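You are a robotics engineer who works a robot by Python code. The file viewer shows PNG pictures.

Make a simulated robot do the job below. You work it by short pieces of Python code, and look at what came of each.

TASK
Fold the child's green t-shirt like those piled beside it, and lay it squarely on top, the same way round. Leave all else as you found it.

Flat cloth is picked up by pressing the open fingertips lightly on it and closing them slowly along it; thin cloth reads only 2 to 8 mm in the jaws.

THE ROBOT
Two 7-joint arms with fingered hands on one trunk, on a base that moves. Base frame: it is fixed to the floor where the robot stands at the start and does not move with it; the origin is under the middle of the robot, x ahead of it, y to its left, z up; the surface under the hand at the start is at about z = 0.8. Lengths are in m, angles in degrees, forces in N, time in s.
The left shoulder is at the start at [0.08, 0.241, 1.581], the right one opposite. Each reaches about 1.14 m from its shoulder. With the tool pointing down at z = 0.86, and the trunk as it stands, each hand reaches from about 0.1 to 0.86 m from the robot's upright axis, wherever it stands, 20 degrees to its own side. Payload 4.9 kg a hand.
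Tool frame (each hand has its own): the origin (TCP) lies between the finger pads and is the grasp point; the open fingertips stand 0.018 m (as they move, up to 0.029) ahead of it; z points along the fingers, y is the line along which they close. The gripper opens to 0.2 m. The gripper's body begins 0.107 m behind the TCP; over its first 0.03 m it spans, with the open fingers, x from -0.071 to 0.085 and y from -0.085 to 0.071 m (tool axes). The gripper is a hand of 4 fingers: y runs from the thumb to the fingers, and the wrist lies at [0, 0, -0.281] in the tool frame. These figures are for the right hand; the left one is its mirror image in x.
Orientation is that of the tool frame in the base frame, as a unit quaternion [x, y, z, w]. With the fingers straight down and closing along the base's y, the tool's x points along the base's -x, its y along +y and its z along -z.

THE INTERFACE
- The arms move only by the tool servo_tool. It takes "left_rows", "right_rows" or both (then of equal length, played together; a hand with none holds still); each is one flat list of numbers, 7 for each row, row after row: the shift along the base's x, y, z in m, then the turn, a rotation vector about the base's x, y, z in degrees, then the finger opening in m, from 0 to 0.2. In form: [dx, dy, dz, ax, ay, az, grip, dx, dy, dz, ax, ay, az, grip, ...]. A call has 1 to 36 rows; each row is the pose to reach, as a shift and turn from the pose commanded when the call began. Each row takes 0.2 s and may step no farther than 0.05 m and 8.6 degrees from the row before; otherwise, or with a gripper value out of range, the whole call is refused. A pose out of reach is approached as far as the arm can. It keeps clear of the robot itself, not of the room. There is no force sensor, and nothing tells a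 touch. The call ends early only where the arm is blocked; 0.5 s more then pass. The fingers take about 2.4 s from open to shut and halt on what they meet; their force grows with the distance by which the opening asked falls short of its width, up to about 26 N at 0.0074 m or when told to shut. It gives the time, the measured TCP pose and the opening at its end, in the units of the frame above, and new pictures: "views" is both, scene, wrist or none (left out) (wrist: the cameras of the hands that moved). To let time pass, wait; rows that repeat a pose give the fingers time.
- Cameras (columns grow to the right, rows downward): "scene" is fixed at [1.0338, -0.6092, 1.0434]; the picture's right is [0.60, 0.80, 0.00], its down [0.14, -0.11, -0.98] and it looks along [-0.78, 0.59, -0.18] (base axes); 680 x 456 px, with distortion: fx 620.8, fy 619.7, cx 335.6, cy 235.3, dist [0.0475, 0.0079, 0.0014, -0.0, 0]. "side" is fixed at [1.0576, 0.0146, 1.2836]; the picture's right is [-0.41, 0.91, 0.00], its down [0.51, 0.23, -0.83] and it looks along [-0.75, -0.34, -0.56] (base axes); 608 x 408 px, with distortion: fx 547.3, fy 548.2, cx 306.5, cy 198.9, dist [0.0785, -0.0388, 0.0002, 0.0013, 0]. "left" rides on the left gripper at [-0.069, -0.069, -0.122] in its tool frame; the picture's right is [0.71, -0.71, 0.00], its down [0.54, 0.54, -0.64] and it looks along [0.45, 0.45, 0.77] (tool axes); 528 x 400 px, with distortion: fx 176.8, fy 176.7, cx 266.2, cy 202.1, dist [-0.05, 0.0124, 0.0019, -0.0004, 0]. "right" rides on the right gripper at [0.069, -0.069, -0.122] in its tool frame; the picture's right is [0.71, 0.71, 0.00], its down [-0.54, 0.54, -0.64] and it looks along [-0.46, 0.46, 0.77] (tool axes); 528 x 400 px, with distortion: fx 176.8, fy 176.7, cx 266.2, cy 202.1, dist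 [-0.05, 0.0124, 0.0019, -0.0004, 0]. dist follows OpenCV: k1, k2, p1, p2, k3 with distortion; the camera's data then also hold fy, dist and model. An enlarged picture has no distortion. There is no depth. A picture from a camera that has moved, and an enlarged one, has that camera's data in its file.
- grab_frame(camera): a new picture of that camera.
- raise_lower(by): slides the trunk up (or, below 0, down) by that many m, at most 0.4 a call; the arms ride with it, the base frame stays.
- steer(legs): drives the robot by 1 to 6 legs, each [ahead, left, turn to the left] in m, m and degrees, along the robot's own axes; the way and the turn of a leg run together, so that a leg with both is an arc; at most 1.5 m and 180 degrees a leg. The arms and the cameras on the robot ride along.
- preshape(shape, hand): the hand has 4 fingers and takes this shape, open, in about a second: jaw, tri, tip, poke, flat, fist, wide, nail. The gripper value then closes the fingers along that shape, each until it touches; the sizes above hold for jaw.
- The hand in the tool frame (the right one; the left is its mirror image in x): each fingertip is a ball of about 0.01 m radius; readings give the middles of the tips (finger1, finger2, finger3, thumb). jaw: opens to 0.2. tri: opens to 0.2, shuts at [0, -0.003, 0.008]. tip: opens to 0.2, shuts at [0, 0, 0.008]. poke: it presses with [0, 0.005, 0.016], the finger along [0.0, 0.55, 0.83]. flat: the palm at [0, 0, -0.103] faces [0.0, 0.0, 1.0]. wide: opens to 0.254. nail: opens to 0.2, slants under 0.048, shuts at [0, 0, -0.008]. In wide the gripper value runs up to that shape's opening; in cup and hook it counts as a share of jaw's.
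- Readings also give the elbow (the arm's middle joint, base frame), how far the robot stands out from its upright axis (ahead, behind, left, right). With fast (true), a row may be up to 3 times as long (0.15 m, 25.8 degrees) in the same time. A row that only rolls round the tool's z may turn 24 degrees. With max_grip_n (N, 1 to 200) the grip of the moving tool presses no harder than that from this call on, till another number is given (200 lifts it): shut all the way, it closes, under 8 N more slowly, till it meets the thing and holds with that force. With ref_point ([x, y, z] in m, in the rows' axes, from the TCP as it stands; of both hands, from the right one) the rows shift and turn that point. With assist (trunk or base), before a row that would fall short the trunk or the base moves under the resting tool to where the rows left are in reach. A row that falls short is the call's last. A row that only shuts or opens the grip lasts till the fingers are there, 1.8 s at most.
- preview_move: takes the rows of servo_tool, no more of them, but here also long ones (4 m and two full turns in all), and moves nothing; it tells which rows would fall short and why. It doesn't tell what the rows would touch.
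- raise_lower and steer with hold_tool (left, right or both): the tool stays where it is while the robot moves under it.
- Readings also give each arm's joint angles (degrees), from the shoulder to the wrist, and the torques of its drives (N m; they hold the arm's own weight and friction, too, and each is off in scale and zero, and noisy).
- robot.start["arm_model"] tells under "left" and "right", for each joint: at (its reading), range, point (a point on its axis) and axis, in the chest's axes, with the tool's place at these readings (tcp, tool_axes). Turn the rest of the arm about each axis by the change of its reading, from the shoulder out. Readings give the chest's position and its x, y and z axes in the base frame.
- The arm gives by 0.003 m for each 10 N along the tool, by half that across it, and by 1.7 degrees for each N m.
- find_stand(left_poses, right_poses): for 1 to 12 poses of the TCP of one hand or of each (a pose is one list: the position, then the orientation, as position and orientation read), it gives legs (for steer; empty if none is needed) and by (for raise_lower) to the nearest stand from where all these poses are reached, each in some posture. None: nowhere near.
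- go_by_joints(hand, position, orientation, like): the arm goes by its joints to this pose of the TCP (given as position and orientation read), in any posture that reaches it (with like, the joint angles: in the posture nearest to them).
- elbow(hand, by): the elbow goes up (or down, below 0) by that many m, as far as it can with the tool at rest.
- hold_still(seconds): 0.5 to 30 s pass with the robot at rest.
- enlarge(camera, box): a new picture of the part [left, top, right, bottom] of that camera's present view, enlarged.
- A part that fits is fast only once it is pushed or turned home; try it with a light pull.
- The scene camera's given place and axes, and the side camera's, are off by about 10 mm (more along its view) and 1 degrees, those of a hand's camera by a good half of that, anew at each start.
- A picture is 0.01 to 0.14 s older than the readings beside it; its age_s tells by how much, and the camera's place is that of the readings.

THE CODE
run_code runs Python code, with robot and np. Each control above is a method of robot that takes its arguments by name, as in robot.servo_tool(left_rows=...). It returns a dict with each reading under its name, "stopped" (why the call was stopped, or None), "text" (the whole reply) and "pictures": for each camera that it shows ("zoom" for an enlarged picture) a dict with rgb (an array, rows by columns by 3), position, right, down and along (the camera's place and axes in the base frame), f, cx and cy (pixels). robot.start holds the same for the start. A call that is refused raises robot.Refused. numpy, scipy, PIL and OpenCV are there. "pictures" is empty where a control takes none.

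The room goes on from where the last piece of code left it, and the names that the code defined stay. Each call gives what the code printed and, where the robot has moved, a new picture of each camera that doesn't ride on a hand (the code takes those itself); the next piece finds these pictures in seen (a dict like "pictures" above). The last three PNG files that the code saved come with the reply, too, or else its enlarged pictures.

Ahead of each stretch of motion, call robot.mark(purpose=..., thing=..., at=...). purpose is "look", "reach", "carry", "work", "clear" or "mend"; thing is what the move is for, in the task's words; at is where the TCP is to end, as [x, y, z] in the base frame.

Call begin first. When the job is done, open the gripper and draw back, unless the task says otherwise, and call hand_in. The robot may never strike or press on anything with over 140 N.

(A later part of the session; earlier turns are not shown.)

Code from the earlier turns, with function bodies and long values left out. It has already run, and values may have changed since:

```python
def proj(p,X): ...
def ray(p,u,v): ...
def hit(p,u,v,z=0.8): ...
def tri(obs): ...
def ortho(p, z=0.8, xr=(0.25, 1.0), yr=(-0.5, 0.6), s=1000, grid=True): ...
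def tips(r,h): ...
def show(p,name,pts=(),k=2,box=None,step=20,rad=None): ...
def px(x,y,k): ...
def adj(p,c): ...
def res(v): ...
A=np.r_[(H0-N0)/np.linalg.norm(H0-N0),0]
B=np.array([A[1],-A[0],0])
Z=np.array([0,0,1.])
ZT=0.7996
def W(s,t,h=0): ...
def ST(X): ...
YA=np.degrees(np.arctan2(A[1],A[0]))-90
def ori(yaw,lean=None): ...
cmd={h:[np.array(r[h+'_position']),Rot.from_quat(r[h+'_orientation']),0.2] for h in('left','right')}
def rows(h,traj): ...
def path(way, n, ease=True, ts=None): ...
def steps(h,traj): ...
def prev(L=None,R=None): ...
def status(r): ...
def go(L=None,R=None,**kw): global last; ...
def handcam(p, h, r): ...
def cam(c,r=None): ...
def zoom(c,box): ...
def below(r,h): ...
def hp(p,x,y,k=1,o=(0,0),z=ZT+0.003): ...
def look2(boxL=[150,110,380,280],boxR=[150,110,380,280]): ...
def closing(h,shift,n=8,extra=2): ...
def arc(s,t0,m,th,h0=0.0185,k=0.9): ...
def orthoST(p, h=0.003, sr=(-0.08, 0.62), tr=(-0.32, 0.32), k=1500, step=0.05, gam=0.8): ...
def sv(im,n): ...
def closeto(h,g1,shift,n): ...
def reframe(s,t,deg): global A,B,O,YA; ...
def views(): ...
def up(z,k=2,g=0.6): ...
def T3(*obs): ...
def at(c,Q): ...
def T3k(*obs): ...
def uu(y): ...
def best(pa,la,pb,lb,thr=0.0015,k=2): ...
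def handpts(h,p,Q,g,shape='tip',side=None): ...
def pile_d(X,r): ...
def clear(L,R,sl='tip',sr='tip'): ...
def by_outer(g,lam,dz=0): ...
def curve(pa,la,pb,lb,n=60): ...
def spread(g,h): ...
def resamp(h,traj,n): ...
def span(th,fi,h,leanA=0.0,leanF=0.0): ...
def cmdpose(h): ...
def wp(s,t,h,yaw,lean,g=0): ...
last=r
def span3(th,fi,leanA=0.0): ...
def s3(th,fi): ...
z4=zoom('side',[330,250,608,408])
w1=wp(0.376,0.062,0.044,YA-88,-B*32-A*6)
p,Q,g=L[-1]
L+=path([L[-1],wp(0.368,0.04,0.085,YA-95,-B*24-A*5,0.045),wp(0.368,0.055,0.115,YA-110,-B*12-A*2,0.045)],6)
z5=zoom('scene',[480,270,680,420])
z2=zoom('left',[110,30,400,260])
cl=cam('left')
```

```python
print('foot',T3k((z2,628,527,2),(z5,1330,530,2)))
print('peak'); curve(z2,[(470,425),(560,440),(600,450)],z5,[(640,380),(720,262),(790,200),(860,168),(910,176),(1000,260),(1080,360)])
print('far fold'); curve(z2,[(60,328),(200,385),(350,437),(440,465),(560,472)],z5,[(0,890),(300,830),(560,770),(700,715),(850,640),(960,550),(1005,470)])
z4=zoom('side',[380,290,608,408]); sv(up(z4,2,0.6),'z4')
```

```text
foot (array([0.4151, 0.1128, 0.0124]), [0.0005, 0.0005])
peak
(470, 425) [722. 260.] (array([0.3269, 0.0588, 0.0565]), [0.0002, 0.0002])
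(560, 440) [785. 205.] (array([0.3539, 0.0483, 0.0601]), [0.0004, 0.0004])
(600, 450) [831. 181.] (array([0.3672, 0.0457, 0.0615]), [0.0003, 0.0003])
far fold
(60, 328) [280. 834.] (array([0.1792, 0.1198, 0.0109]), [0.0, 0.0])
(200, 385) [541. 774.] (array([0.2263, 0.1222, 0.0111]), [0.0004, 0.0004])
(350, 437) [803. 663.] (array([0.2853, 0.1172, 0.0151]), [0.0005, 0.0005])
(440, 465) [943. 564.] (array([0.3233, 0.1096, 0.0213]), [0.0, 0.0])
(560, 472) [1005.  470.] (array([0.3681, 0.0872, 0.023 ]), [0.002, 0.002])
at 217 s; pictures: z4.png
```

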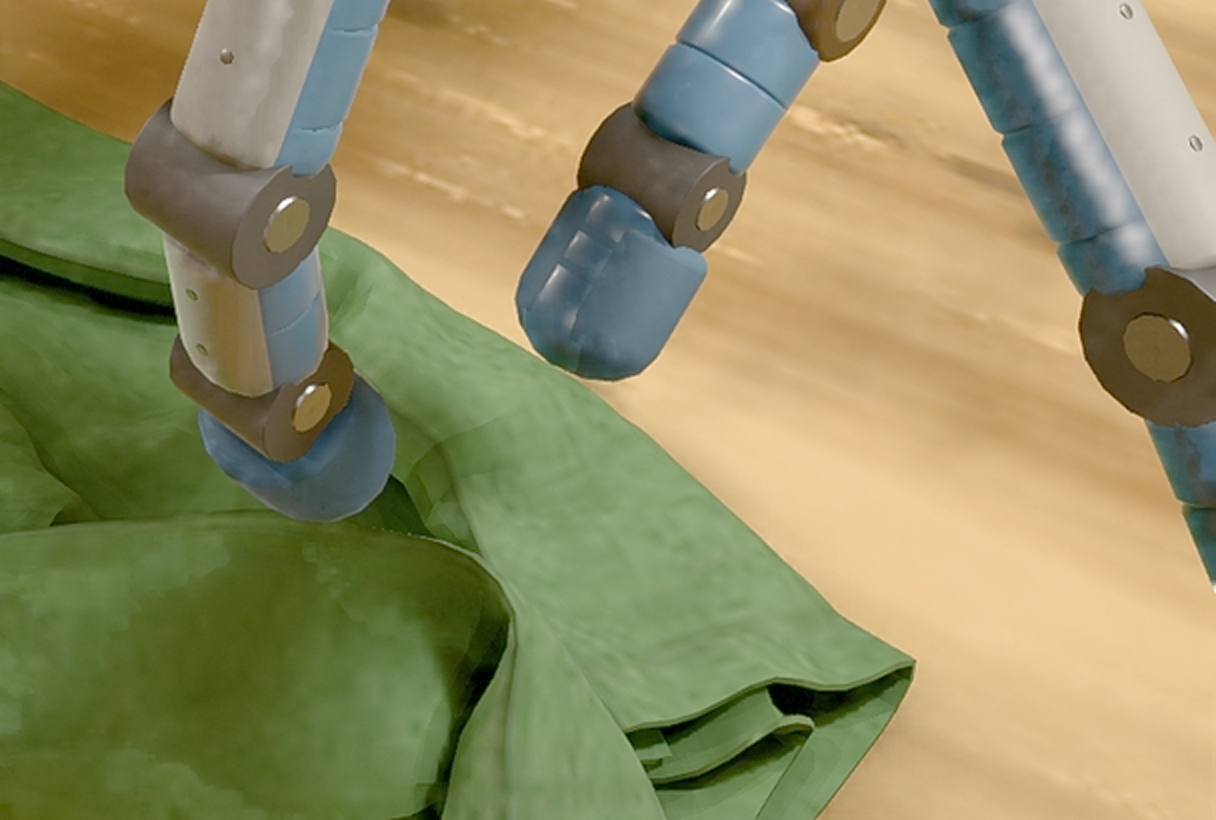

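```python
def sp(th,fi,h,lb=3.5):
    th=np.array(th,float);fi=np.array(fi,float); v=fi-th; d=np.degrees(np.arctan2(v[1],v[0]))%360; c=(th+fi)/2
    Q=ori(YA-d,B*lb); return (at(W(c[0],c[1],h),Q),Q,float(np.linalg.norm(v)-0.02))
ws=[wp(0.345,0.085,0.112,YA-150,-B*3,0.09),sp((0.401,0.103),(0.268,0.109),0.06,2),sp((0.402,0.102),(0.265,0.109),0.03),sp((0.403,0.102),(0.263,0.109),0.0125)]
L=path([tuple(cmd['left'])]+ws,15,ts=[0,0.4,0.72,0.87,1])
print(steps('left',L),[round(x[2],3) for x in L]); clear(L,None); prev(L)
```

```text
(np.float64(0.018), np.float64(8.2)) [0.05, 0.057, 0.064, 0.072, 0.08, 0.088, 0.095, 0.102, 0.108, 0.112, 0.115, 0.117, 0.118, 0.119, 0.12]
hands [69, 74, 81, 90, 100, 112, 121, 114, 110, 108, 111, 117, 120, 120, 120]
pile [95, 102, 111, 125, 138, 137, 136, 132, 128, 126, 124, 123, 122, 122, 122]
lowL [95, 95, 95, 96, 96, 96, 93, 82, 65, 49, 34, 20, 10, 3, -2]
lowR [86, 86, 86, 86, 86, 86, 86, 86, 86, 86, 86, 86, 86, 86, 86]
every row is in reach
left fingertips at the last pose, as now bent (base frame): [[0.591, -0.021, 0.838], [0.729, -0.072, 0.808], [0.879, -0.061, 0.82], [0.738, -0.009, 0.808]]
at 217 s; pictures: scene, side
```

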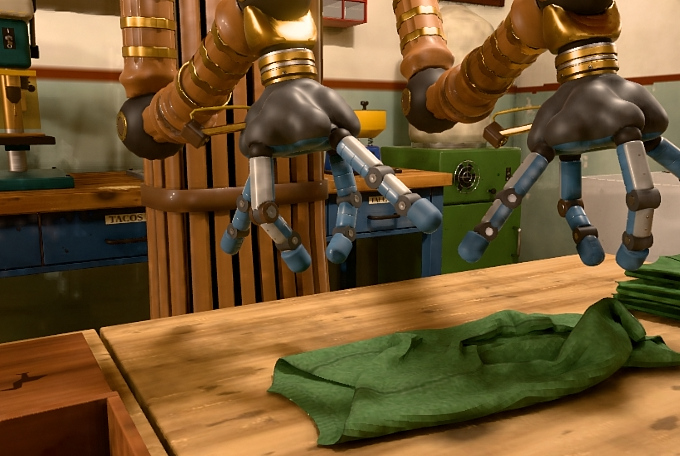

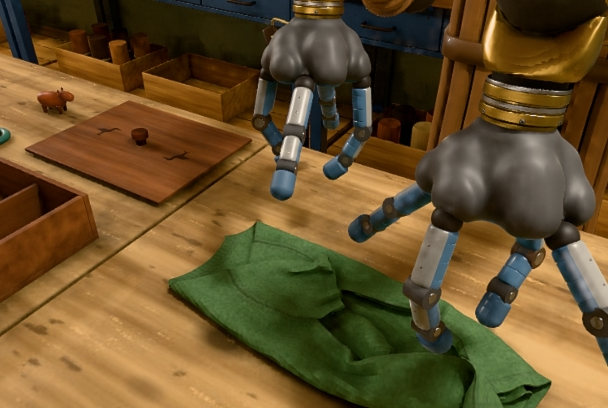

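```python
robot.mark(purpose='mend',thing="green t-shirt, tuck in the far fold",at=[float(x) for x in L[-1][0]])
go(L,None)
print([ST(x).round(4) for x in tips(last,'left')])
z5=zoom('scene',[480,270,680,420]); sv(up(z5,2,0.6),'z5')
z2=zoom('left',[130,60,420,300]); sv(up(z2,2,0.6),'z2')
```

```text
t 220.4 stopped None
left [ 0.7337 -0.0423  0.8212] st [0.3313 0.1051 0.0216] err [-1.2 -1.5  1.1] ang 0.5 gap 0.1173
  tips [[-0.146, 0.0003, -0.0131], [-0.0014, 0.0671, 0.0072], [0.1453, 0.0, -0.0124], [-0.0003, -0.0691, 0.0076]] tipz [0.0437 0.0149 0.025  0.0136]
  q [-15.8, 40.4, -16.8, 46.0, 12.3, -88.4, -70.2] tq [-1.8, 25.75, 0.74, 5.51, 0.02, -0.49, 0.02] elb [0.3847, 0.1423, 1.1775]
right [ 0.4914 -0.2324  0.9144] st [ 0.0989 -0.097   0.1148] err [-0.6 -0.3 -3. ] ang 0.3 gap 0.0332
  tips [[0.1458, -0.0004, -0.0128], [-0.0007, 0.0262, 0.0079], [-0.1459, -0.0002, -0.0133], [0.0002, -0.0261, 0.0079]] tipz [0.0969 0.1074 0.1582 0.1068]
  q [5.0, -9.9, -3.7, 126.4, 2.5, -104.7, -101.9] tq [-0.36, 10.95, 1.23, 15.35, 0.1, 0.23, -0.06] elb [0.0476, -0.2336, 1.0439]
[array([ 0.3239, -0.0396,  0.0437]), array([0.2641, 0.1066, 0.0149]), array([0.3386, 0.2507, 0.025 ]), array([0.4002, 0.1009, 0.0136])]
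at 220 s; pictures: scene, side, z5.png, z2.png
```

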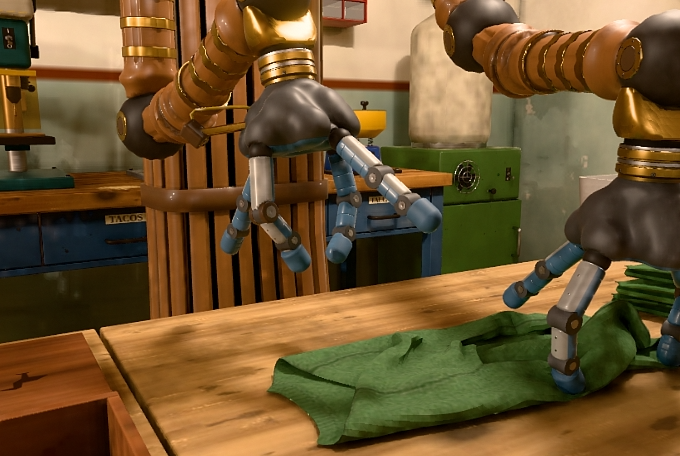

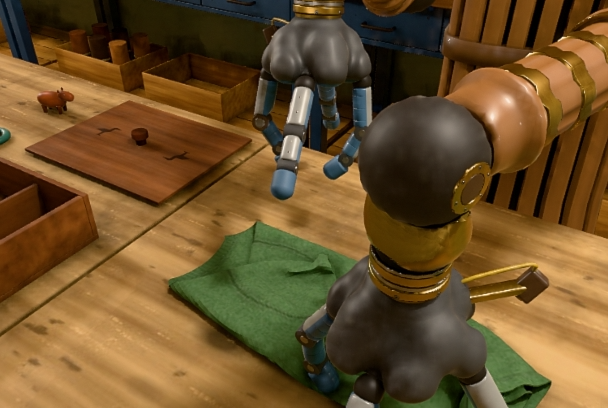

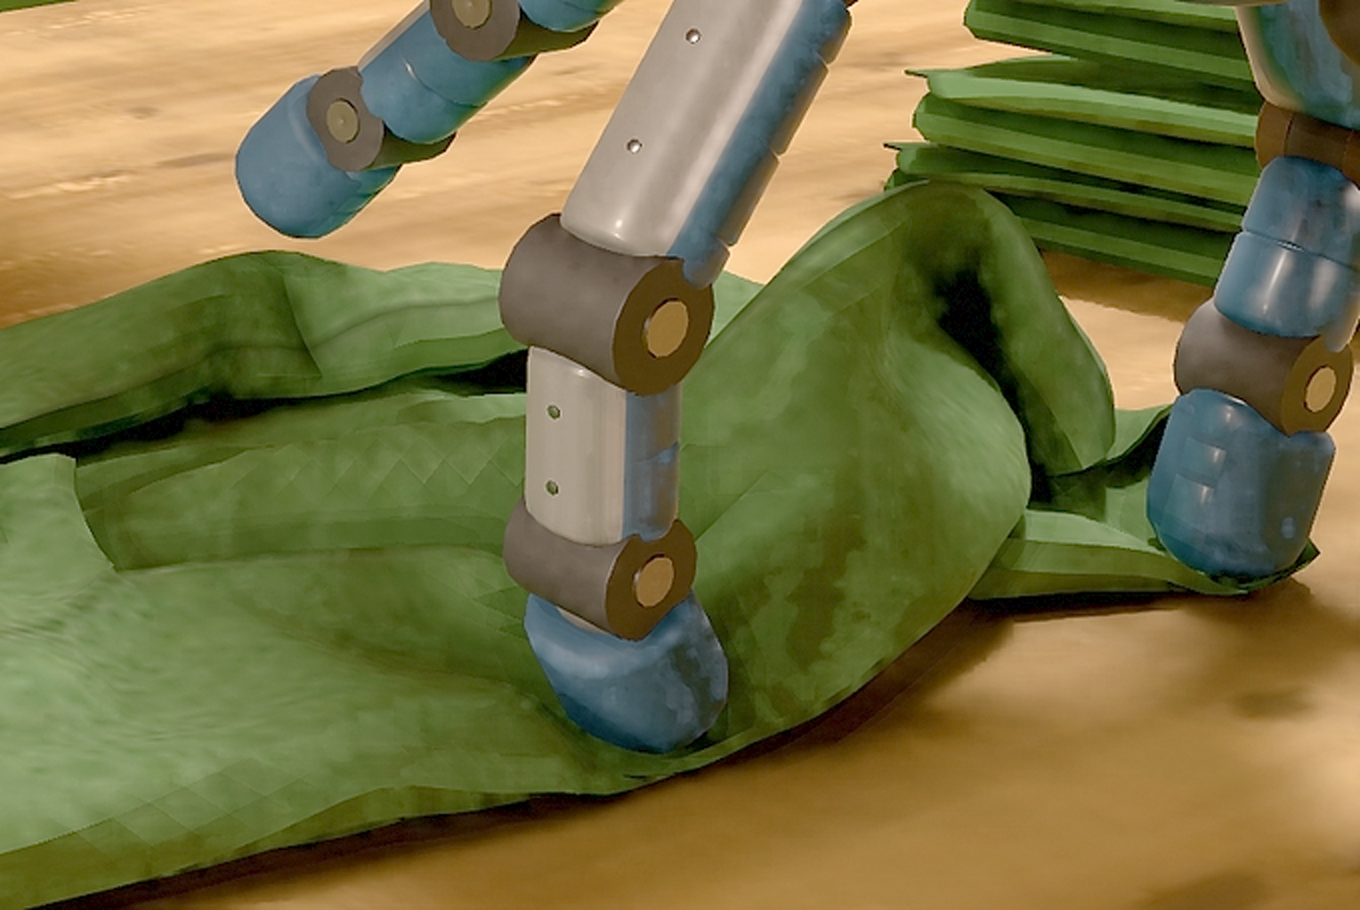

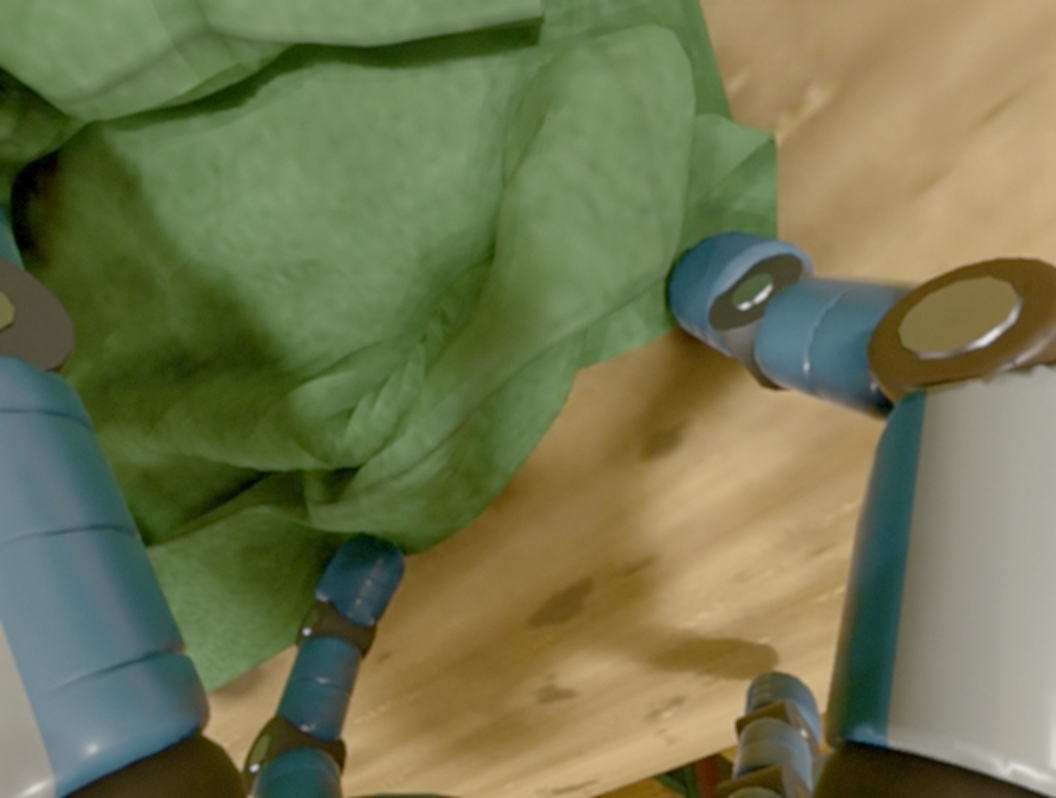

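```python
L=path([tuple(cmd['left']),sp((0.445,0.112),(0.262,0.109),0.0138)],7,ease=False)
print(steps('left',L)); clear(L,None)
go(L,None)
print([ST(x).round(4) for x in tips(last,'left')])
z5=zoom('scene',[480,270,680,420]); sv(up(z5,2,0.6),'z5')
z2=zoom('left',[130,40,420,280]); sv(up(z2,2,0.6),'z2')
```

```text
(np.float64(0.003), np.float64(0.5))
hands [123, 125, 128, 131, 133, 134, 135]
pile [118, 113, 109, 104, 99, 95, 90]
lowL [-1, -1, -1, -1, -1, 0, 0]
lowR [86, 86, 86, 86, 86, 86, 86]
t 222.4 stopped None
left [ 0.7432 -0.0217  0.8208] st [0.3533 0.1105 0.0212] err [-0.5 -0.1 -0.6] ang 0.5 gap 0.1704
  tips [[-0.1451, 0.0, -0.013], [0.0008, 0.0949, 0.0075], [0.1454, 0.0001, -0.0132], [-0.0004, -0.0909, 0.0077]] tipz [0.0425 0.0144 0.026  0.0128]
  q [-14.0, 40.4, -17.4, 46.1, 12.5, -88.3, -75.2] tq [-0.32, 28.23, 1.11, 6.76, -0.36, -0.95, -0.05] elb [0.3877, 0.1514, 1.1729]
right [ 0.4915 -0.2327  0.9147] st [ 0.0986 -0.0968  0.1151] err [-0.5 -0.6 -2.7] ang 0.3 gap 0.0332
  tips [[0.1458, -0.0004, -0.0128], [-0.0007, 0.0262, 0.0079], [-0.1459, -0.0002, -0.0133], [0.0002, -0.0261, 0.0079]] tipz [0.0975 0.1077 0.1583 0.1071]
  q [5.0, -10.0, -3.7, 126.5, 2.5, -104.7, -101.9] tq [-0.1, 10.39, 1.14, 15.7, 0.06, 0.36, -0.08] elb [0.0476, -0.2336, 1.0439]
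[array([ 0.3555, -0.0336,  0.0425]), array([0.2583, 0.1095, 0.0144]), array([0.3511, 0.2564, 0.026 ]), array([0.4441, 0.111 , 0.0128])]
at 224 s; pictures: scene, side, z5.png, z2.png
```

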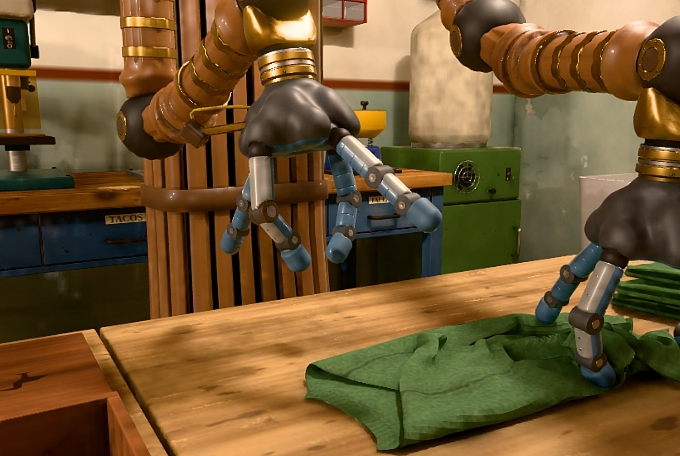

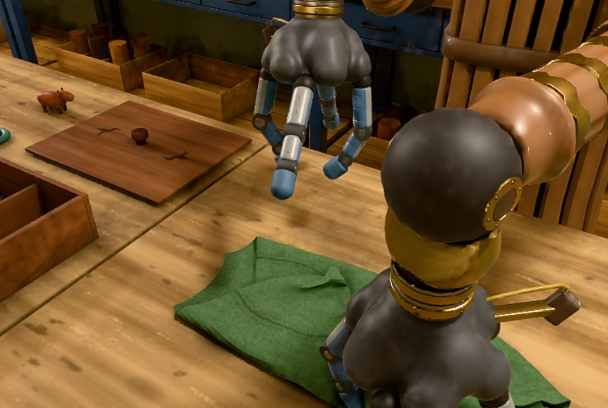

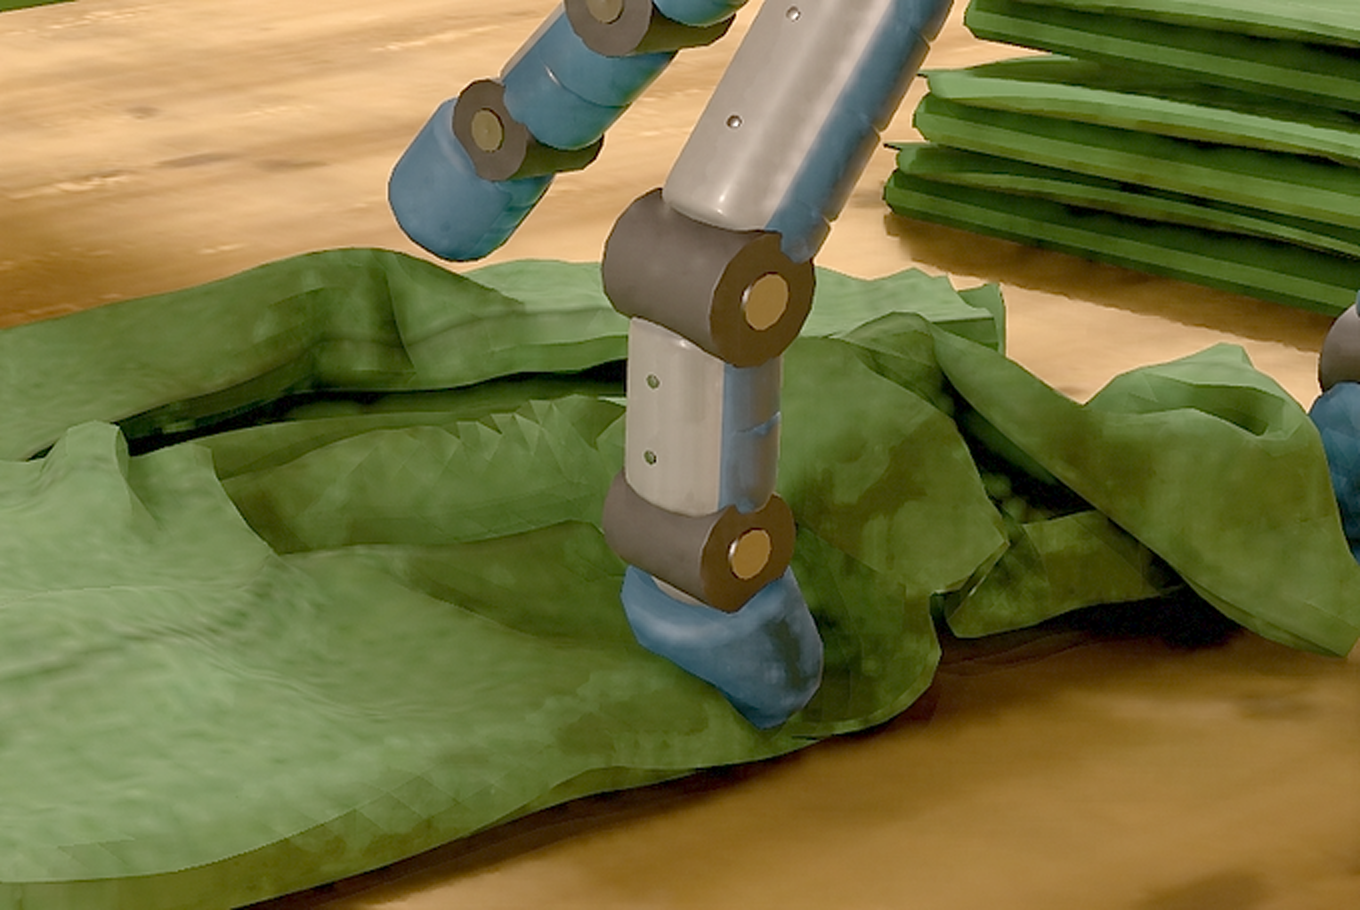

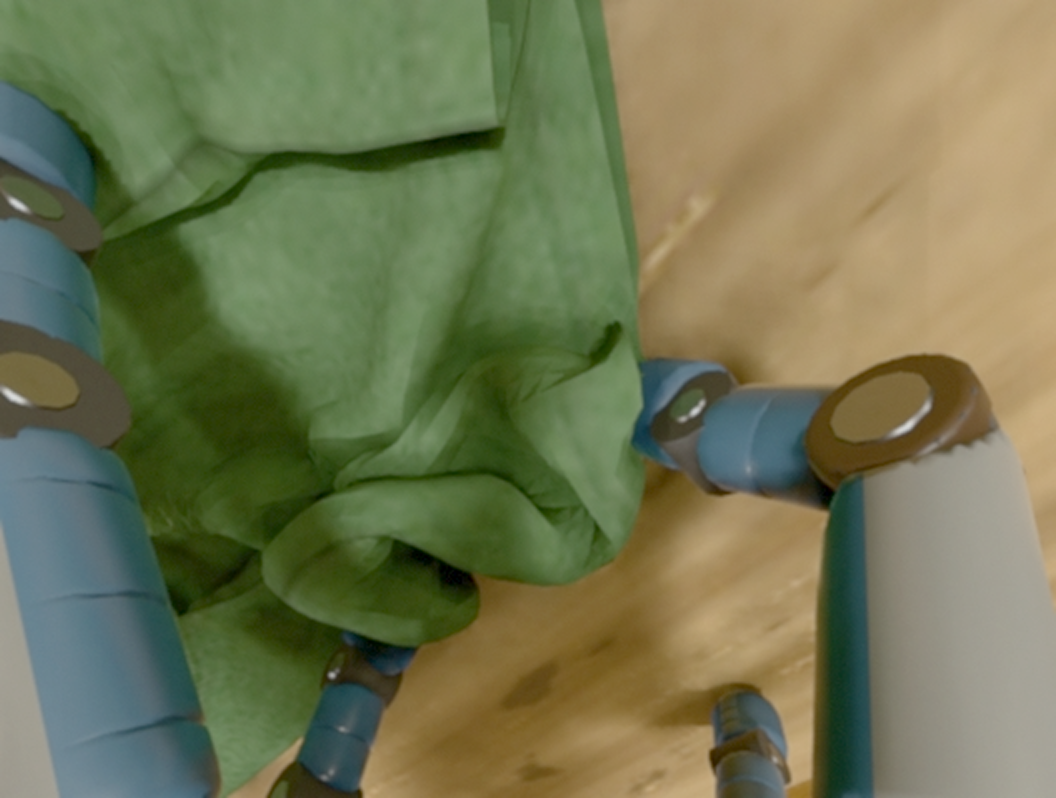

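```python
r=robot.grab_frame(camera='left'); print(r['text'][:900])
cl=cam('left'); sv(up(cl,2,0.6),'z2')
sd=cam('side'); sv(orthoST(sd,h=0.008,sr=(-0.08,0.55),tr=(-0.16,0.22)),'o1')
```

```text
taken
at 224 s; pictures: z2.png, o1.png
```

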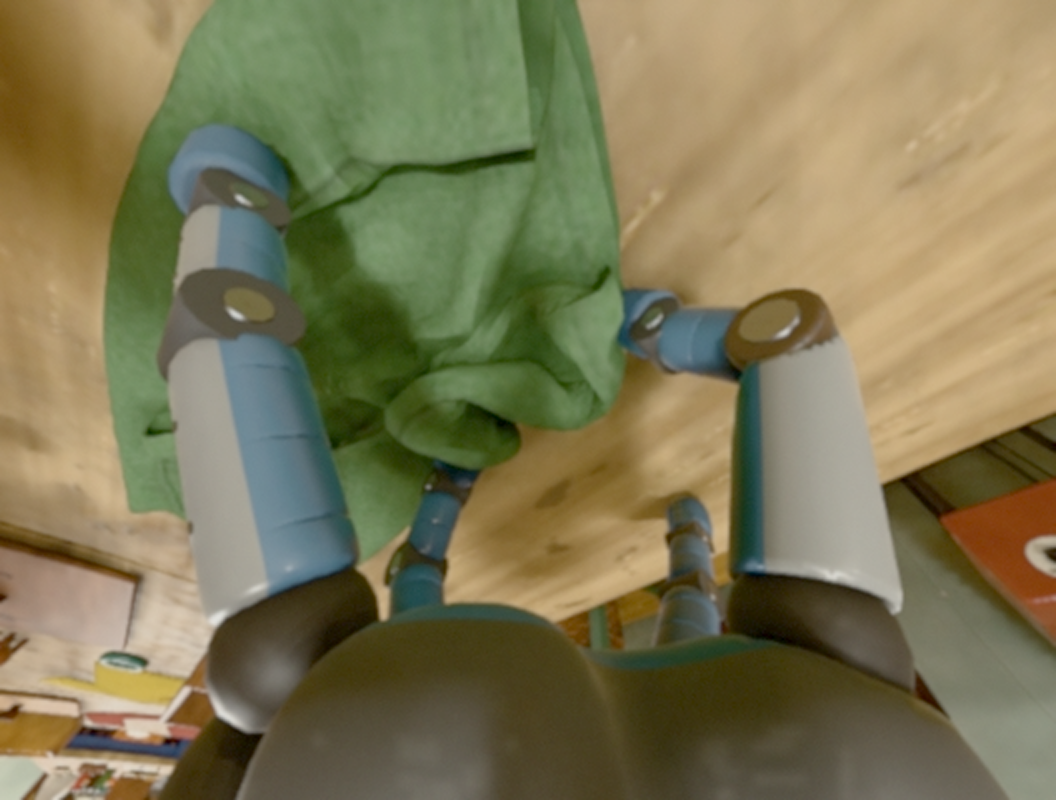

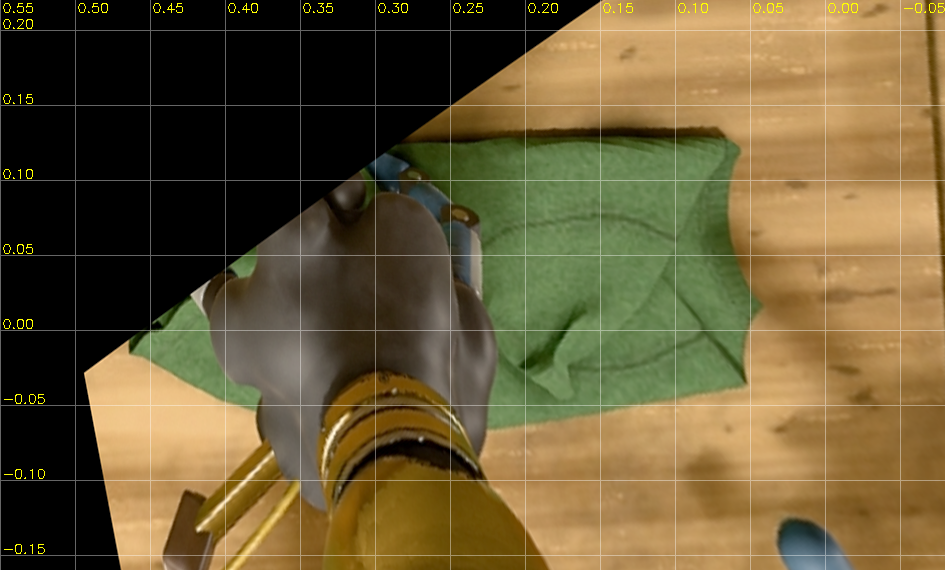

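```python
p,Q,g=cmd['left']
L=[(p,Q,0.168),(p+0.012*Z,Q,0.176),(p+0.035*Z,Q,0.182),(p+0.06*Z,Q,0.182)]
L+=path([L[-1],wp(0.35,0.09,0.115,YA-180,-B*4,0.15)],3)
print(steps('left',L))
robot.mark(purpose='mend',thing="green t-shirt, tuck in the far fold",at=[float(x) for x in L[-1][0]])
go(L,None)
z5=zoom('scene',[480,270,680,420]); sv(up(z5,2,0.6),'z5')
z2=zoom('left',[100,20,380,260]); sv(up(z2,2,0.6),'z2')
cl=cam('left'); sv(orthoST(cl,h=0.012,sr=(0.0,0.52),tr=(-0.11,0.19),k=2200,step=0.025,gam=0.6),'o2')
```

```text
(np.float64(0.025), np.float64(3.1))
t 226.3 stopped None
left [ 0.7215 -0.0208  0.9182] st [0.3501 0.089  0.1186] err [-0.4  0.2 -4.4] ang 0.3 gap 0.1543
  tips [[-0.1451, 0.0, -0.013], [-0.0005, 0.0843, 0.0079], [0.1433, 0.0002, -0.0091], [-0.0001, -0.0879, 0.0079]] tipz [0.1219 0.111  0.1372 0.1104]
  q [-10.5, 31.5, -18.8, 75.6, 8.9, -101.7, -71.6] tq [-1.93, 30.82, 2.44, 10.35, 0.08, -0.62, -0.01] elb [0.3384, 0.1755, 1.1283]
right [ 0.4919 -0.2325  0.9144] st [ 0.0989 -0.0965  0.1148] err [-0.1 -0.4 -3. ] ang 0.3 gap 0.0332
  tips [[0.1458, -0.0004, -0.0128], [-0.0007, 0.0262, 0.0079], [-0.1459, -0.0002, -0.0133], [0.0002, -0.0261, 0.0079]] tipz [0.0972 0.1074 0.158  0.1068]
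  q [5.0, -9.9, -3.7, 126.5, 2.5, -104.7, -101.9] tq [-0.03, 10.9, 1.15, 15.67, -0.03, 0.39, -0.02] elb [0.0476, -0.2336, 1.0439]
at 226 s; pictures: scene, side, z5.png, z2.png, o2.png
```

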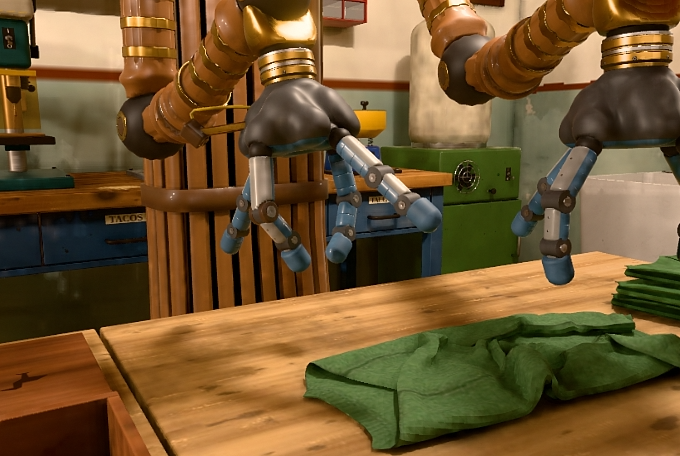

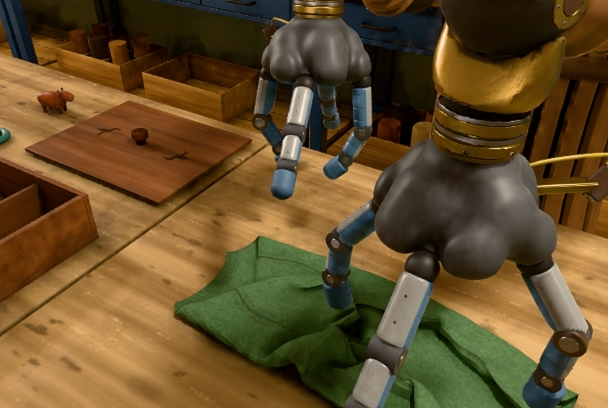

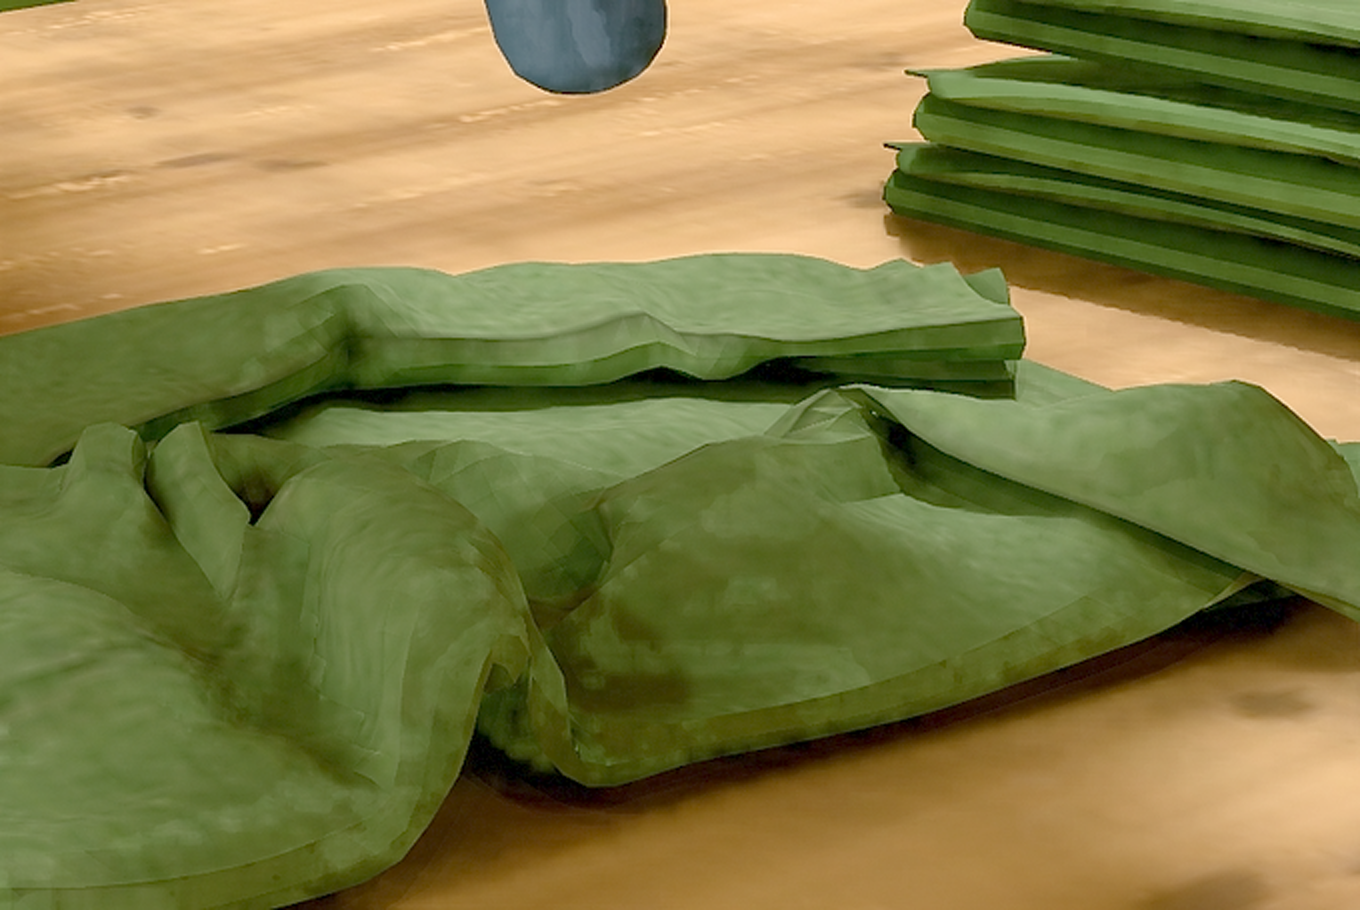

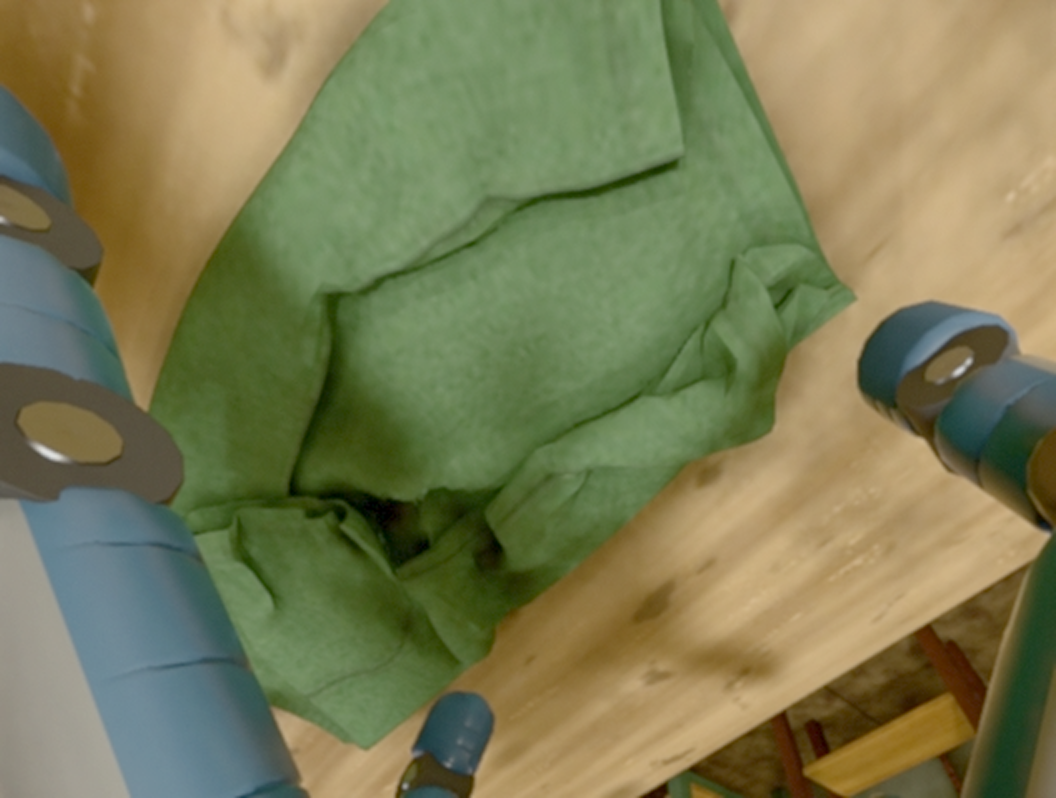

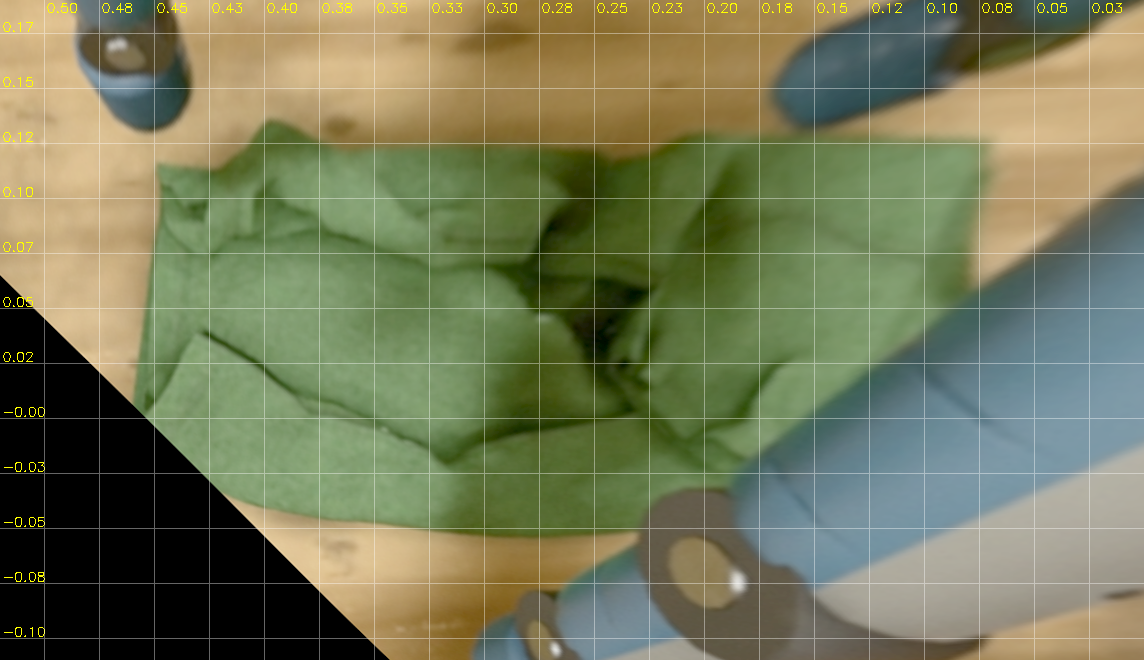

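```python
z6=zoom('left',[250,80,330,160]); sv(up(z6,2,0.55),'z6')
z7=zoom('scene',[600,310,680,385]); sv(up(z7,2,0.6),'z7')
sd=cam('side'); sv(orthoST(sd,h=0.008,sr=(-0.08,0.55),tr=(-0.16,0.22)),'o1')
```

```text
at 226 s; pictures: z6.png, z7.png, o1.png
```

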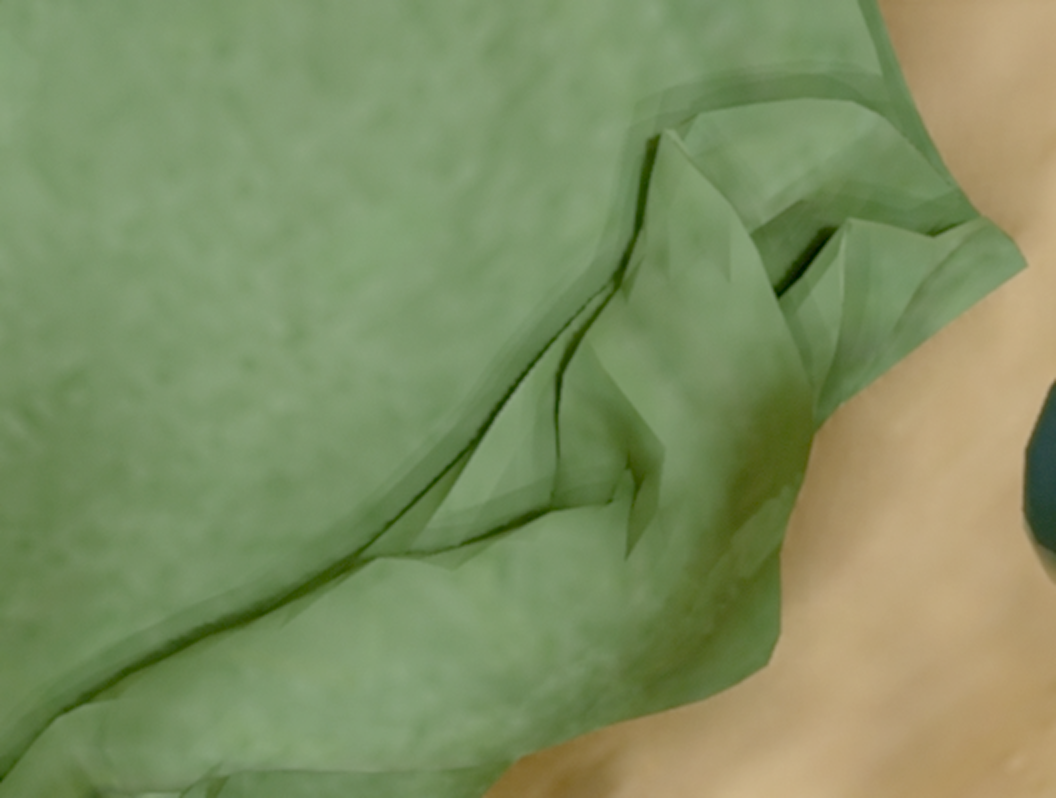

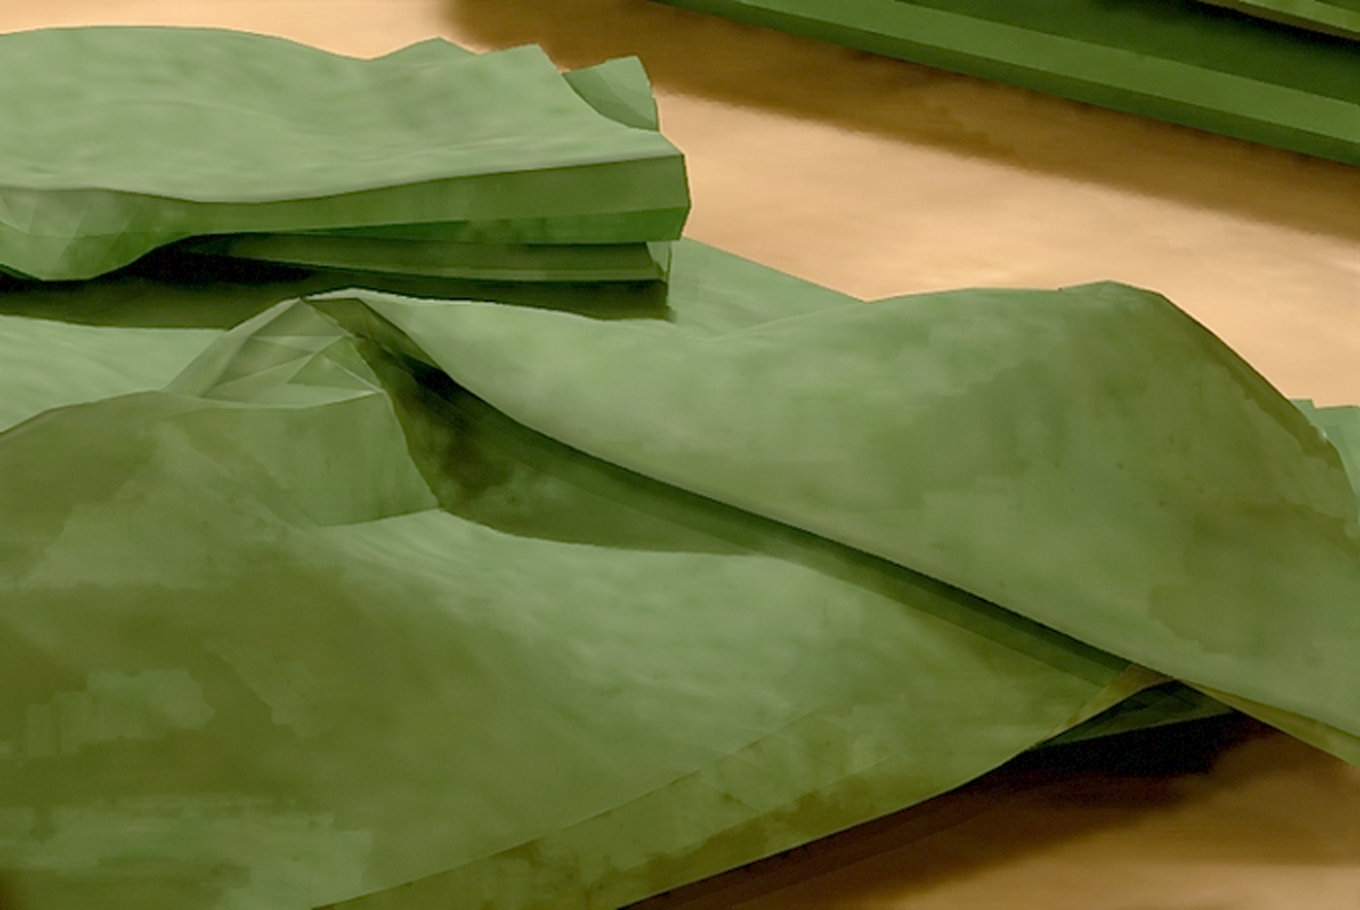

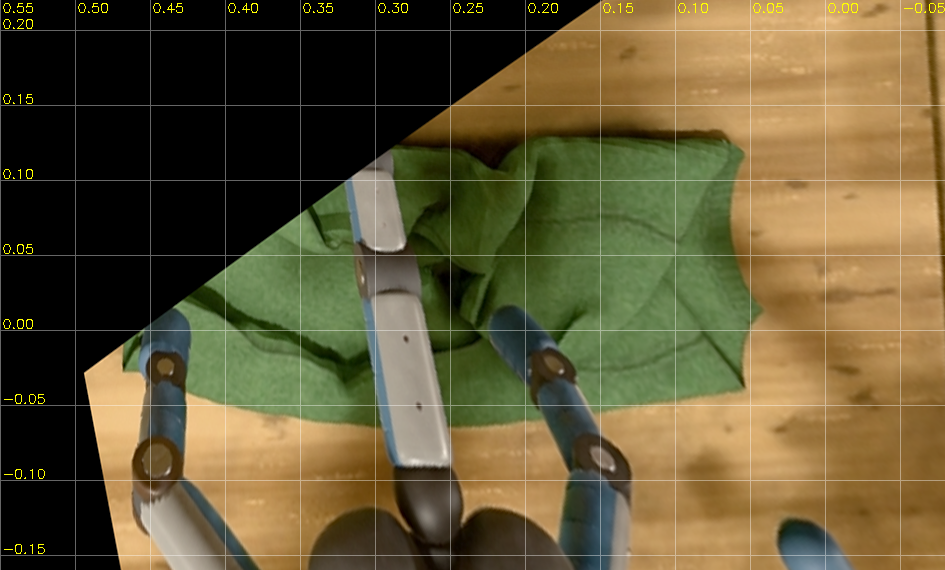

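```python
print('top'); curve(z7,[(350,292),(600,320),(900,295),(1110,283),(1300,420)],z6,[(60,720),(370,560),(550,510),(620,480),(660,450),(700,350),(720,200),(780,300),(815,420)])
print('hem edge'); curve(z7,[(1110,283),(1160,293),(1300,420)],z6,[(668,130),(740,220),(790,320),(815,420),(780,560),(768,665)])
print('seam'); curve(z6,[(520,758),(620,722),(700,700)],z7,[(350,292),(460,385),(600,460),(900,565),(1180,680),(1360,740)])
for nm,xy,h in [('corner',(768,665),0.008),('foot',(1027,265),0.006),('crease',(668,130),0.02)]: print(nm,ST(hit(z6,*px(*xy,2),ZT+h)).round(3))
print('near corner',T3k((z2,683,157,2),(z7,686,155,2)))
```

```text
top
(350, 292) [183. 657.] (array([0.3493, 0.0694, 0.0342]), [0.0001, 0.0001])
(600, 320) [340. 575.] (array([0.3696, 0.0776, 0.0311]), [0.0005, 0.0005])
(900, 295) [546. 511.] (array([0.3925, 0.0889, 0.0333]), [0.0003, 0.0003])
(1110, 283) [753. 255.] (array([0.4257, 0.0855, 0.0282]), [0.0001, 0.0001])
(1300, 420) [809. 401.] (array([0.4218, 0.1061, 0.0231]), [0.0003, 0.0003])
hem edge
(1110, 283) [754. 249.] (array([0.4262, 0.0851, 0.028 ]), [0.0001, 0.0001])
(1160, 293) [776. 293.] (array([0.4253, 0.0904, 0.0289]), [0.0001, 0.0001])
(1300, 420) [811. 405.] (array([0.4216, 0.1064, 0.0232]), [0.0001, 0.0001])
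seam
(520, 758) [972. 594.] (array([0.3662, 0.1175, 0.0213]), [0.0003, 0.0003])
(620, 722) [1181.  680.] (array([0.3785, 0.1271, 0.0153]), [0.0002, 0.0002])
(700, 700) [1342.  734.] (array([0.3879, 0.1348, 0.0118]), [0.0002, 0.0002])
corner [0.397 0.14  0.008]
foot [0.45  0.12  0.006]
crease [0.427 0.071 0.02 ]
near corner (array([0.43  , 0.0383, 0.0251]), [0.0007, 0.0007])
at 226 s; pictures: none, as the robot has not moved
```

```python
def spR(th,fi,h,lb=4,g=None):
    th=np.array(th,float);fi=np.array(fi,float); v=fi-th; d=np.degrees(np.arctan2(v[1],v[0])); c=(th+fi)/2
    Q=ori(YA-d,B*lb); return (at(W(c[0],c[1],h),Q),Q,float(np.linalg.norm(v)-0.02))
dz=0.004
Rw=[tuple(cmd['right']),wp(0.122,0.07,0.095,YA+8,-B*2,0.045),spR((0.092,0.117),(0.164,0.116),0.04),spR((0.091,0.117),(0.165,0.116),0.0135),spR((0.049,0.101),(0.129,0.108),0.0135),spR((0.045,0.100),(0.131,0.108),0.04),wp(0.11,0.09,0.10,YA-4,-B*2,0.075)]
R=path(Rw,26,ease=False,ts=[0,8,12,15,21,23,26])
Lw=[tuple(cmd['left']),wp(0.385,0.135,0.08,YA-186,B*3,0.03),wp(0.392,0.146,0.040+dz,YA-186,B*3,0.014),wp(0.394,0.136,0.022+dz,YA-186,B*3,0.016),wp(0.399,0.108,0.029+dz,YA-186,B*5,0.019),wp(0.408,0.068,0.033+dz,YA-186,B*5,0.023),wp(0.417,0.028,0.037+dz,YA-186,B*5,0.027),wp(0.42,0.008,0.06+dz,YA-186,B*2,0.031),wp(0.42,0.0,0.11,YA-186,-B*4,0.036)]
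L=path(Lw,26,ease=False,ts=[0,8,11,13,15.5,18.5,21.5,23.5,26])
print(steps('left',L),steps('right',R)); clear(L,R); prev(L,R)
```

```text
(np.float64(0.0209), np.float64(2.4)) (np.float64(0.0263), np.float64(2.3))
hands [96, 103, 112, 123, 134, 137, 130, 125, 121, 117, 113, 111, 110, 111, 114, 120, 132, 146, 161, 174, 185, 191, 197, 195, 186, 173]
pile [118, 122, 123, 124, 124, 123, 123, 120, 115, 110, 106, 101, 97, 94, 90, 85, 80, 74, 69, 63, 58, 54, 55, 58, 67, 80]
lowL [100, 98, 95, 90, 85, 79, 73, 66, 56, 42, 30, 18, 12, 14, 18, 20, 21, 22, 23, 24, 26, 30, 43, 57, 75, 96]
lowR [89, 92, 93, 92, 90, 87, 84, 81, 72, 57, 40, 26, 14, 4, -1, -1, -1, -1, -1, -1, -1, 9, 26, 43, 63, 86]
every row is in reach
left fingertips at the last pose, as now bent (base frame): [[0.507, 0.107, 0.917], [0.622, -0.016, 0.905], [0.782, 0.023, 0.933], [0.672, 0.149, 0.906]]
right fingertips at the last pose, as now bent (base frame): [[0.535, -0.219, 0.911], [0.684, -0.231, 0.896], [0.817, -0.294, 0.922], [0.67, -0.282, 0.896]]
at 226 s; pictures: scene, side
```

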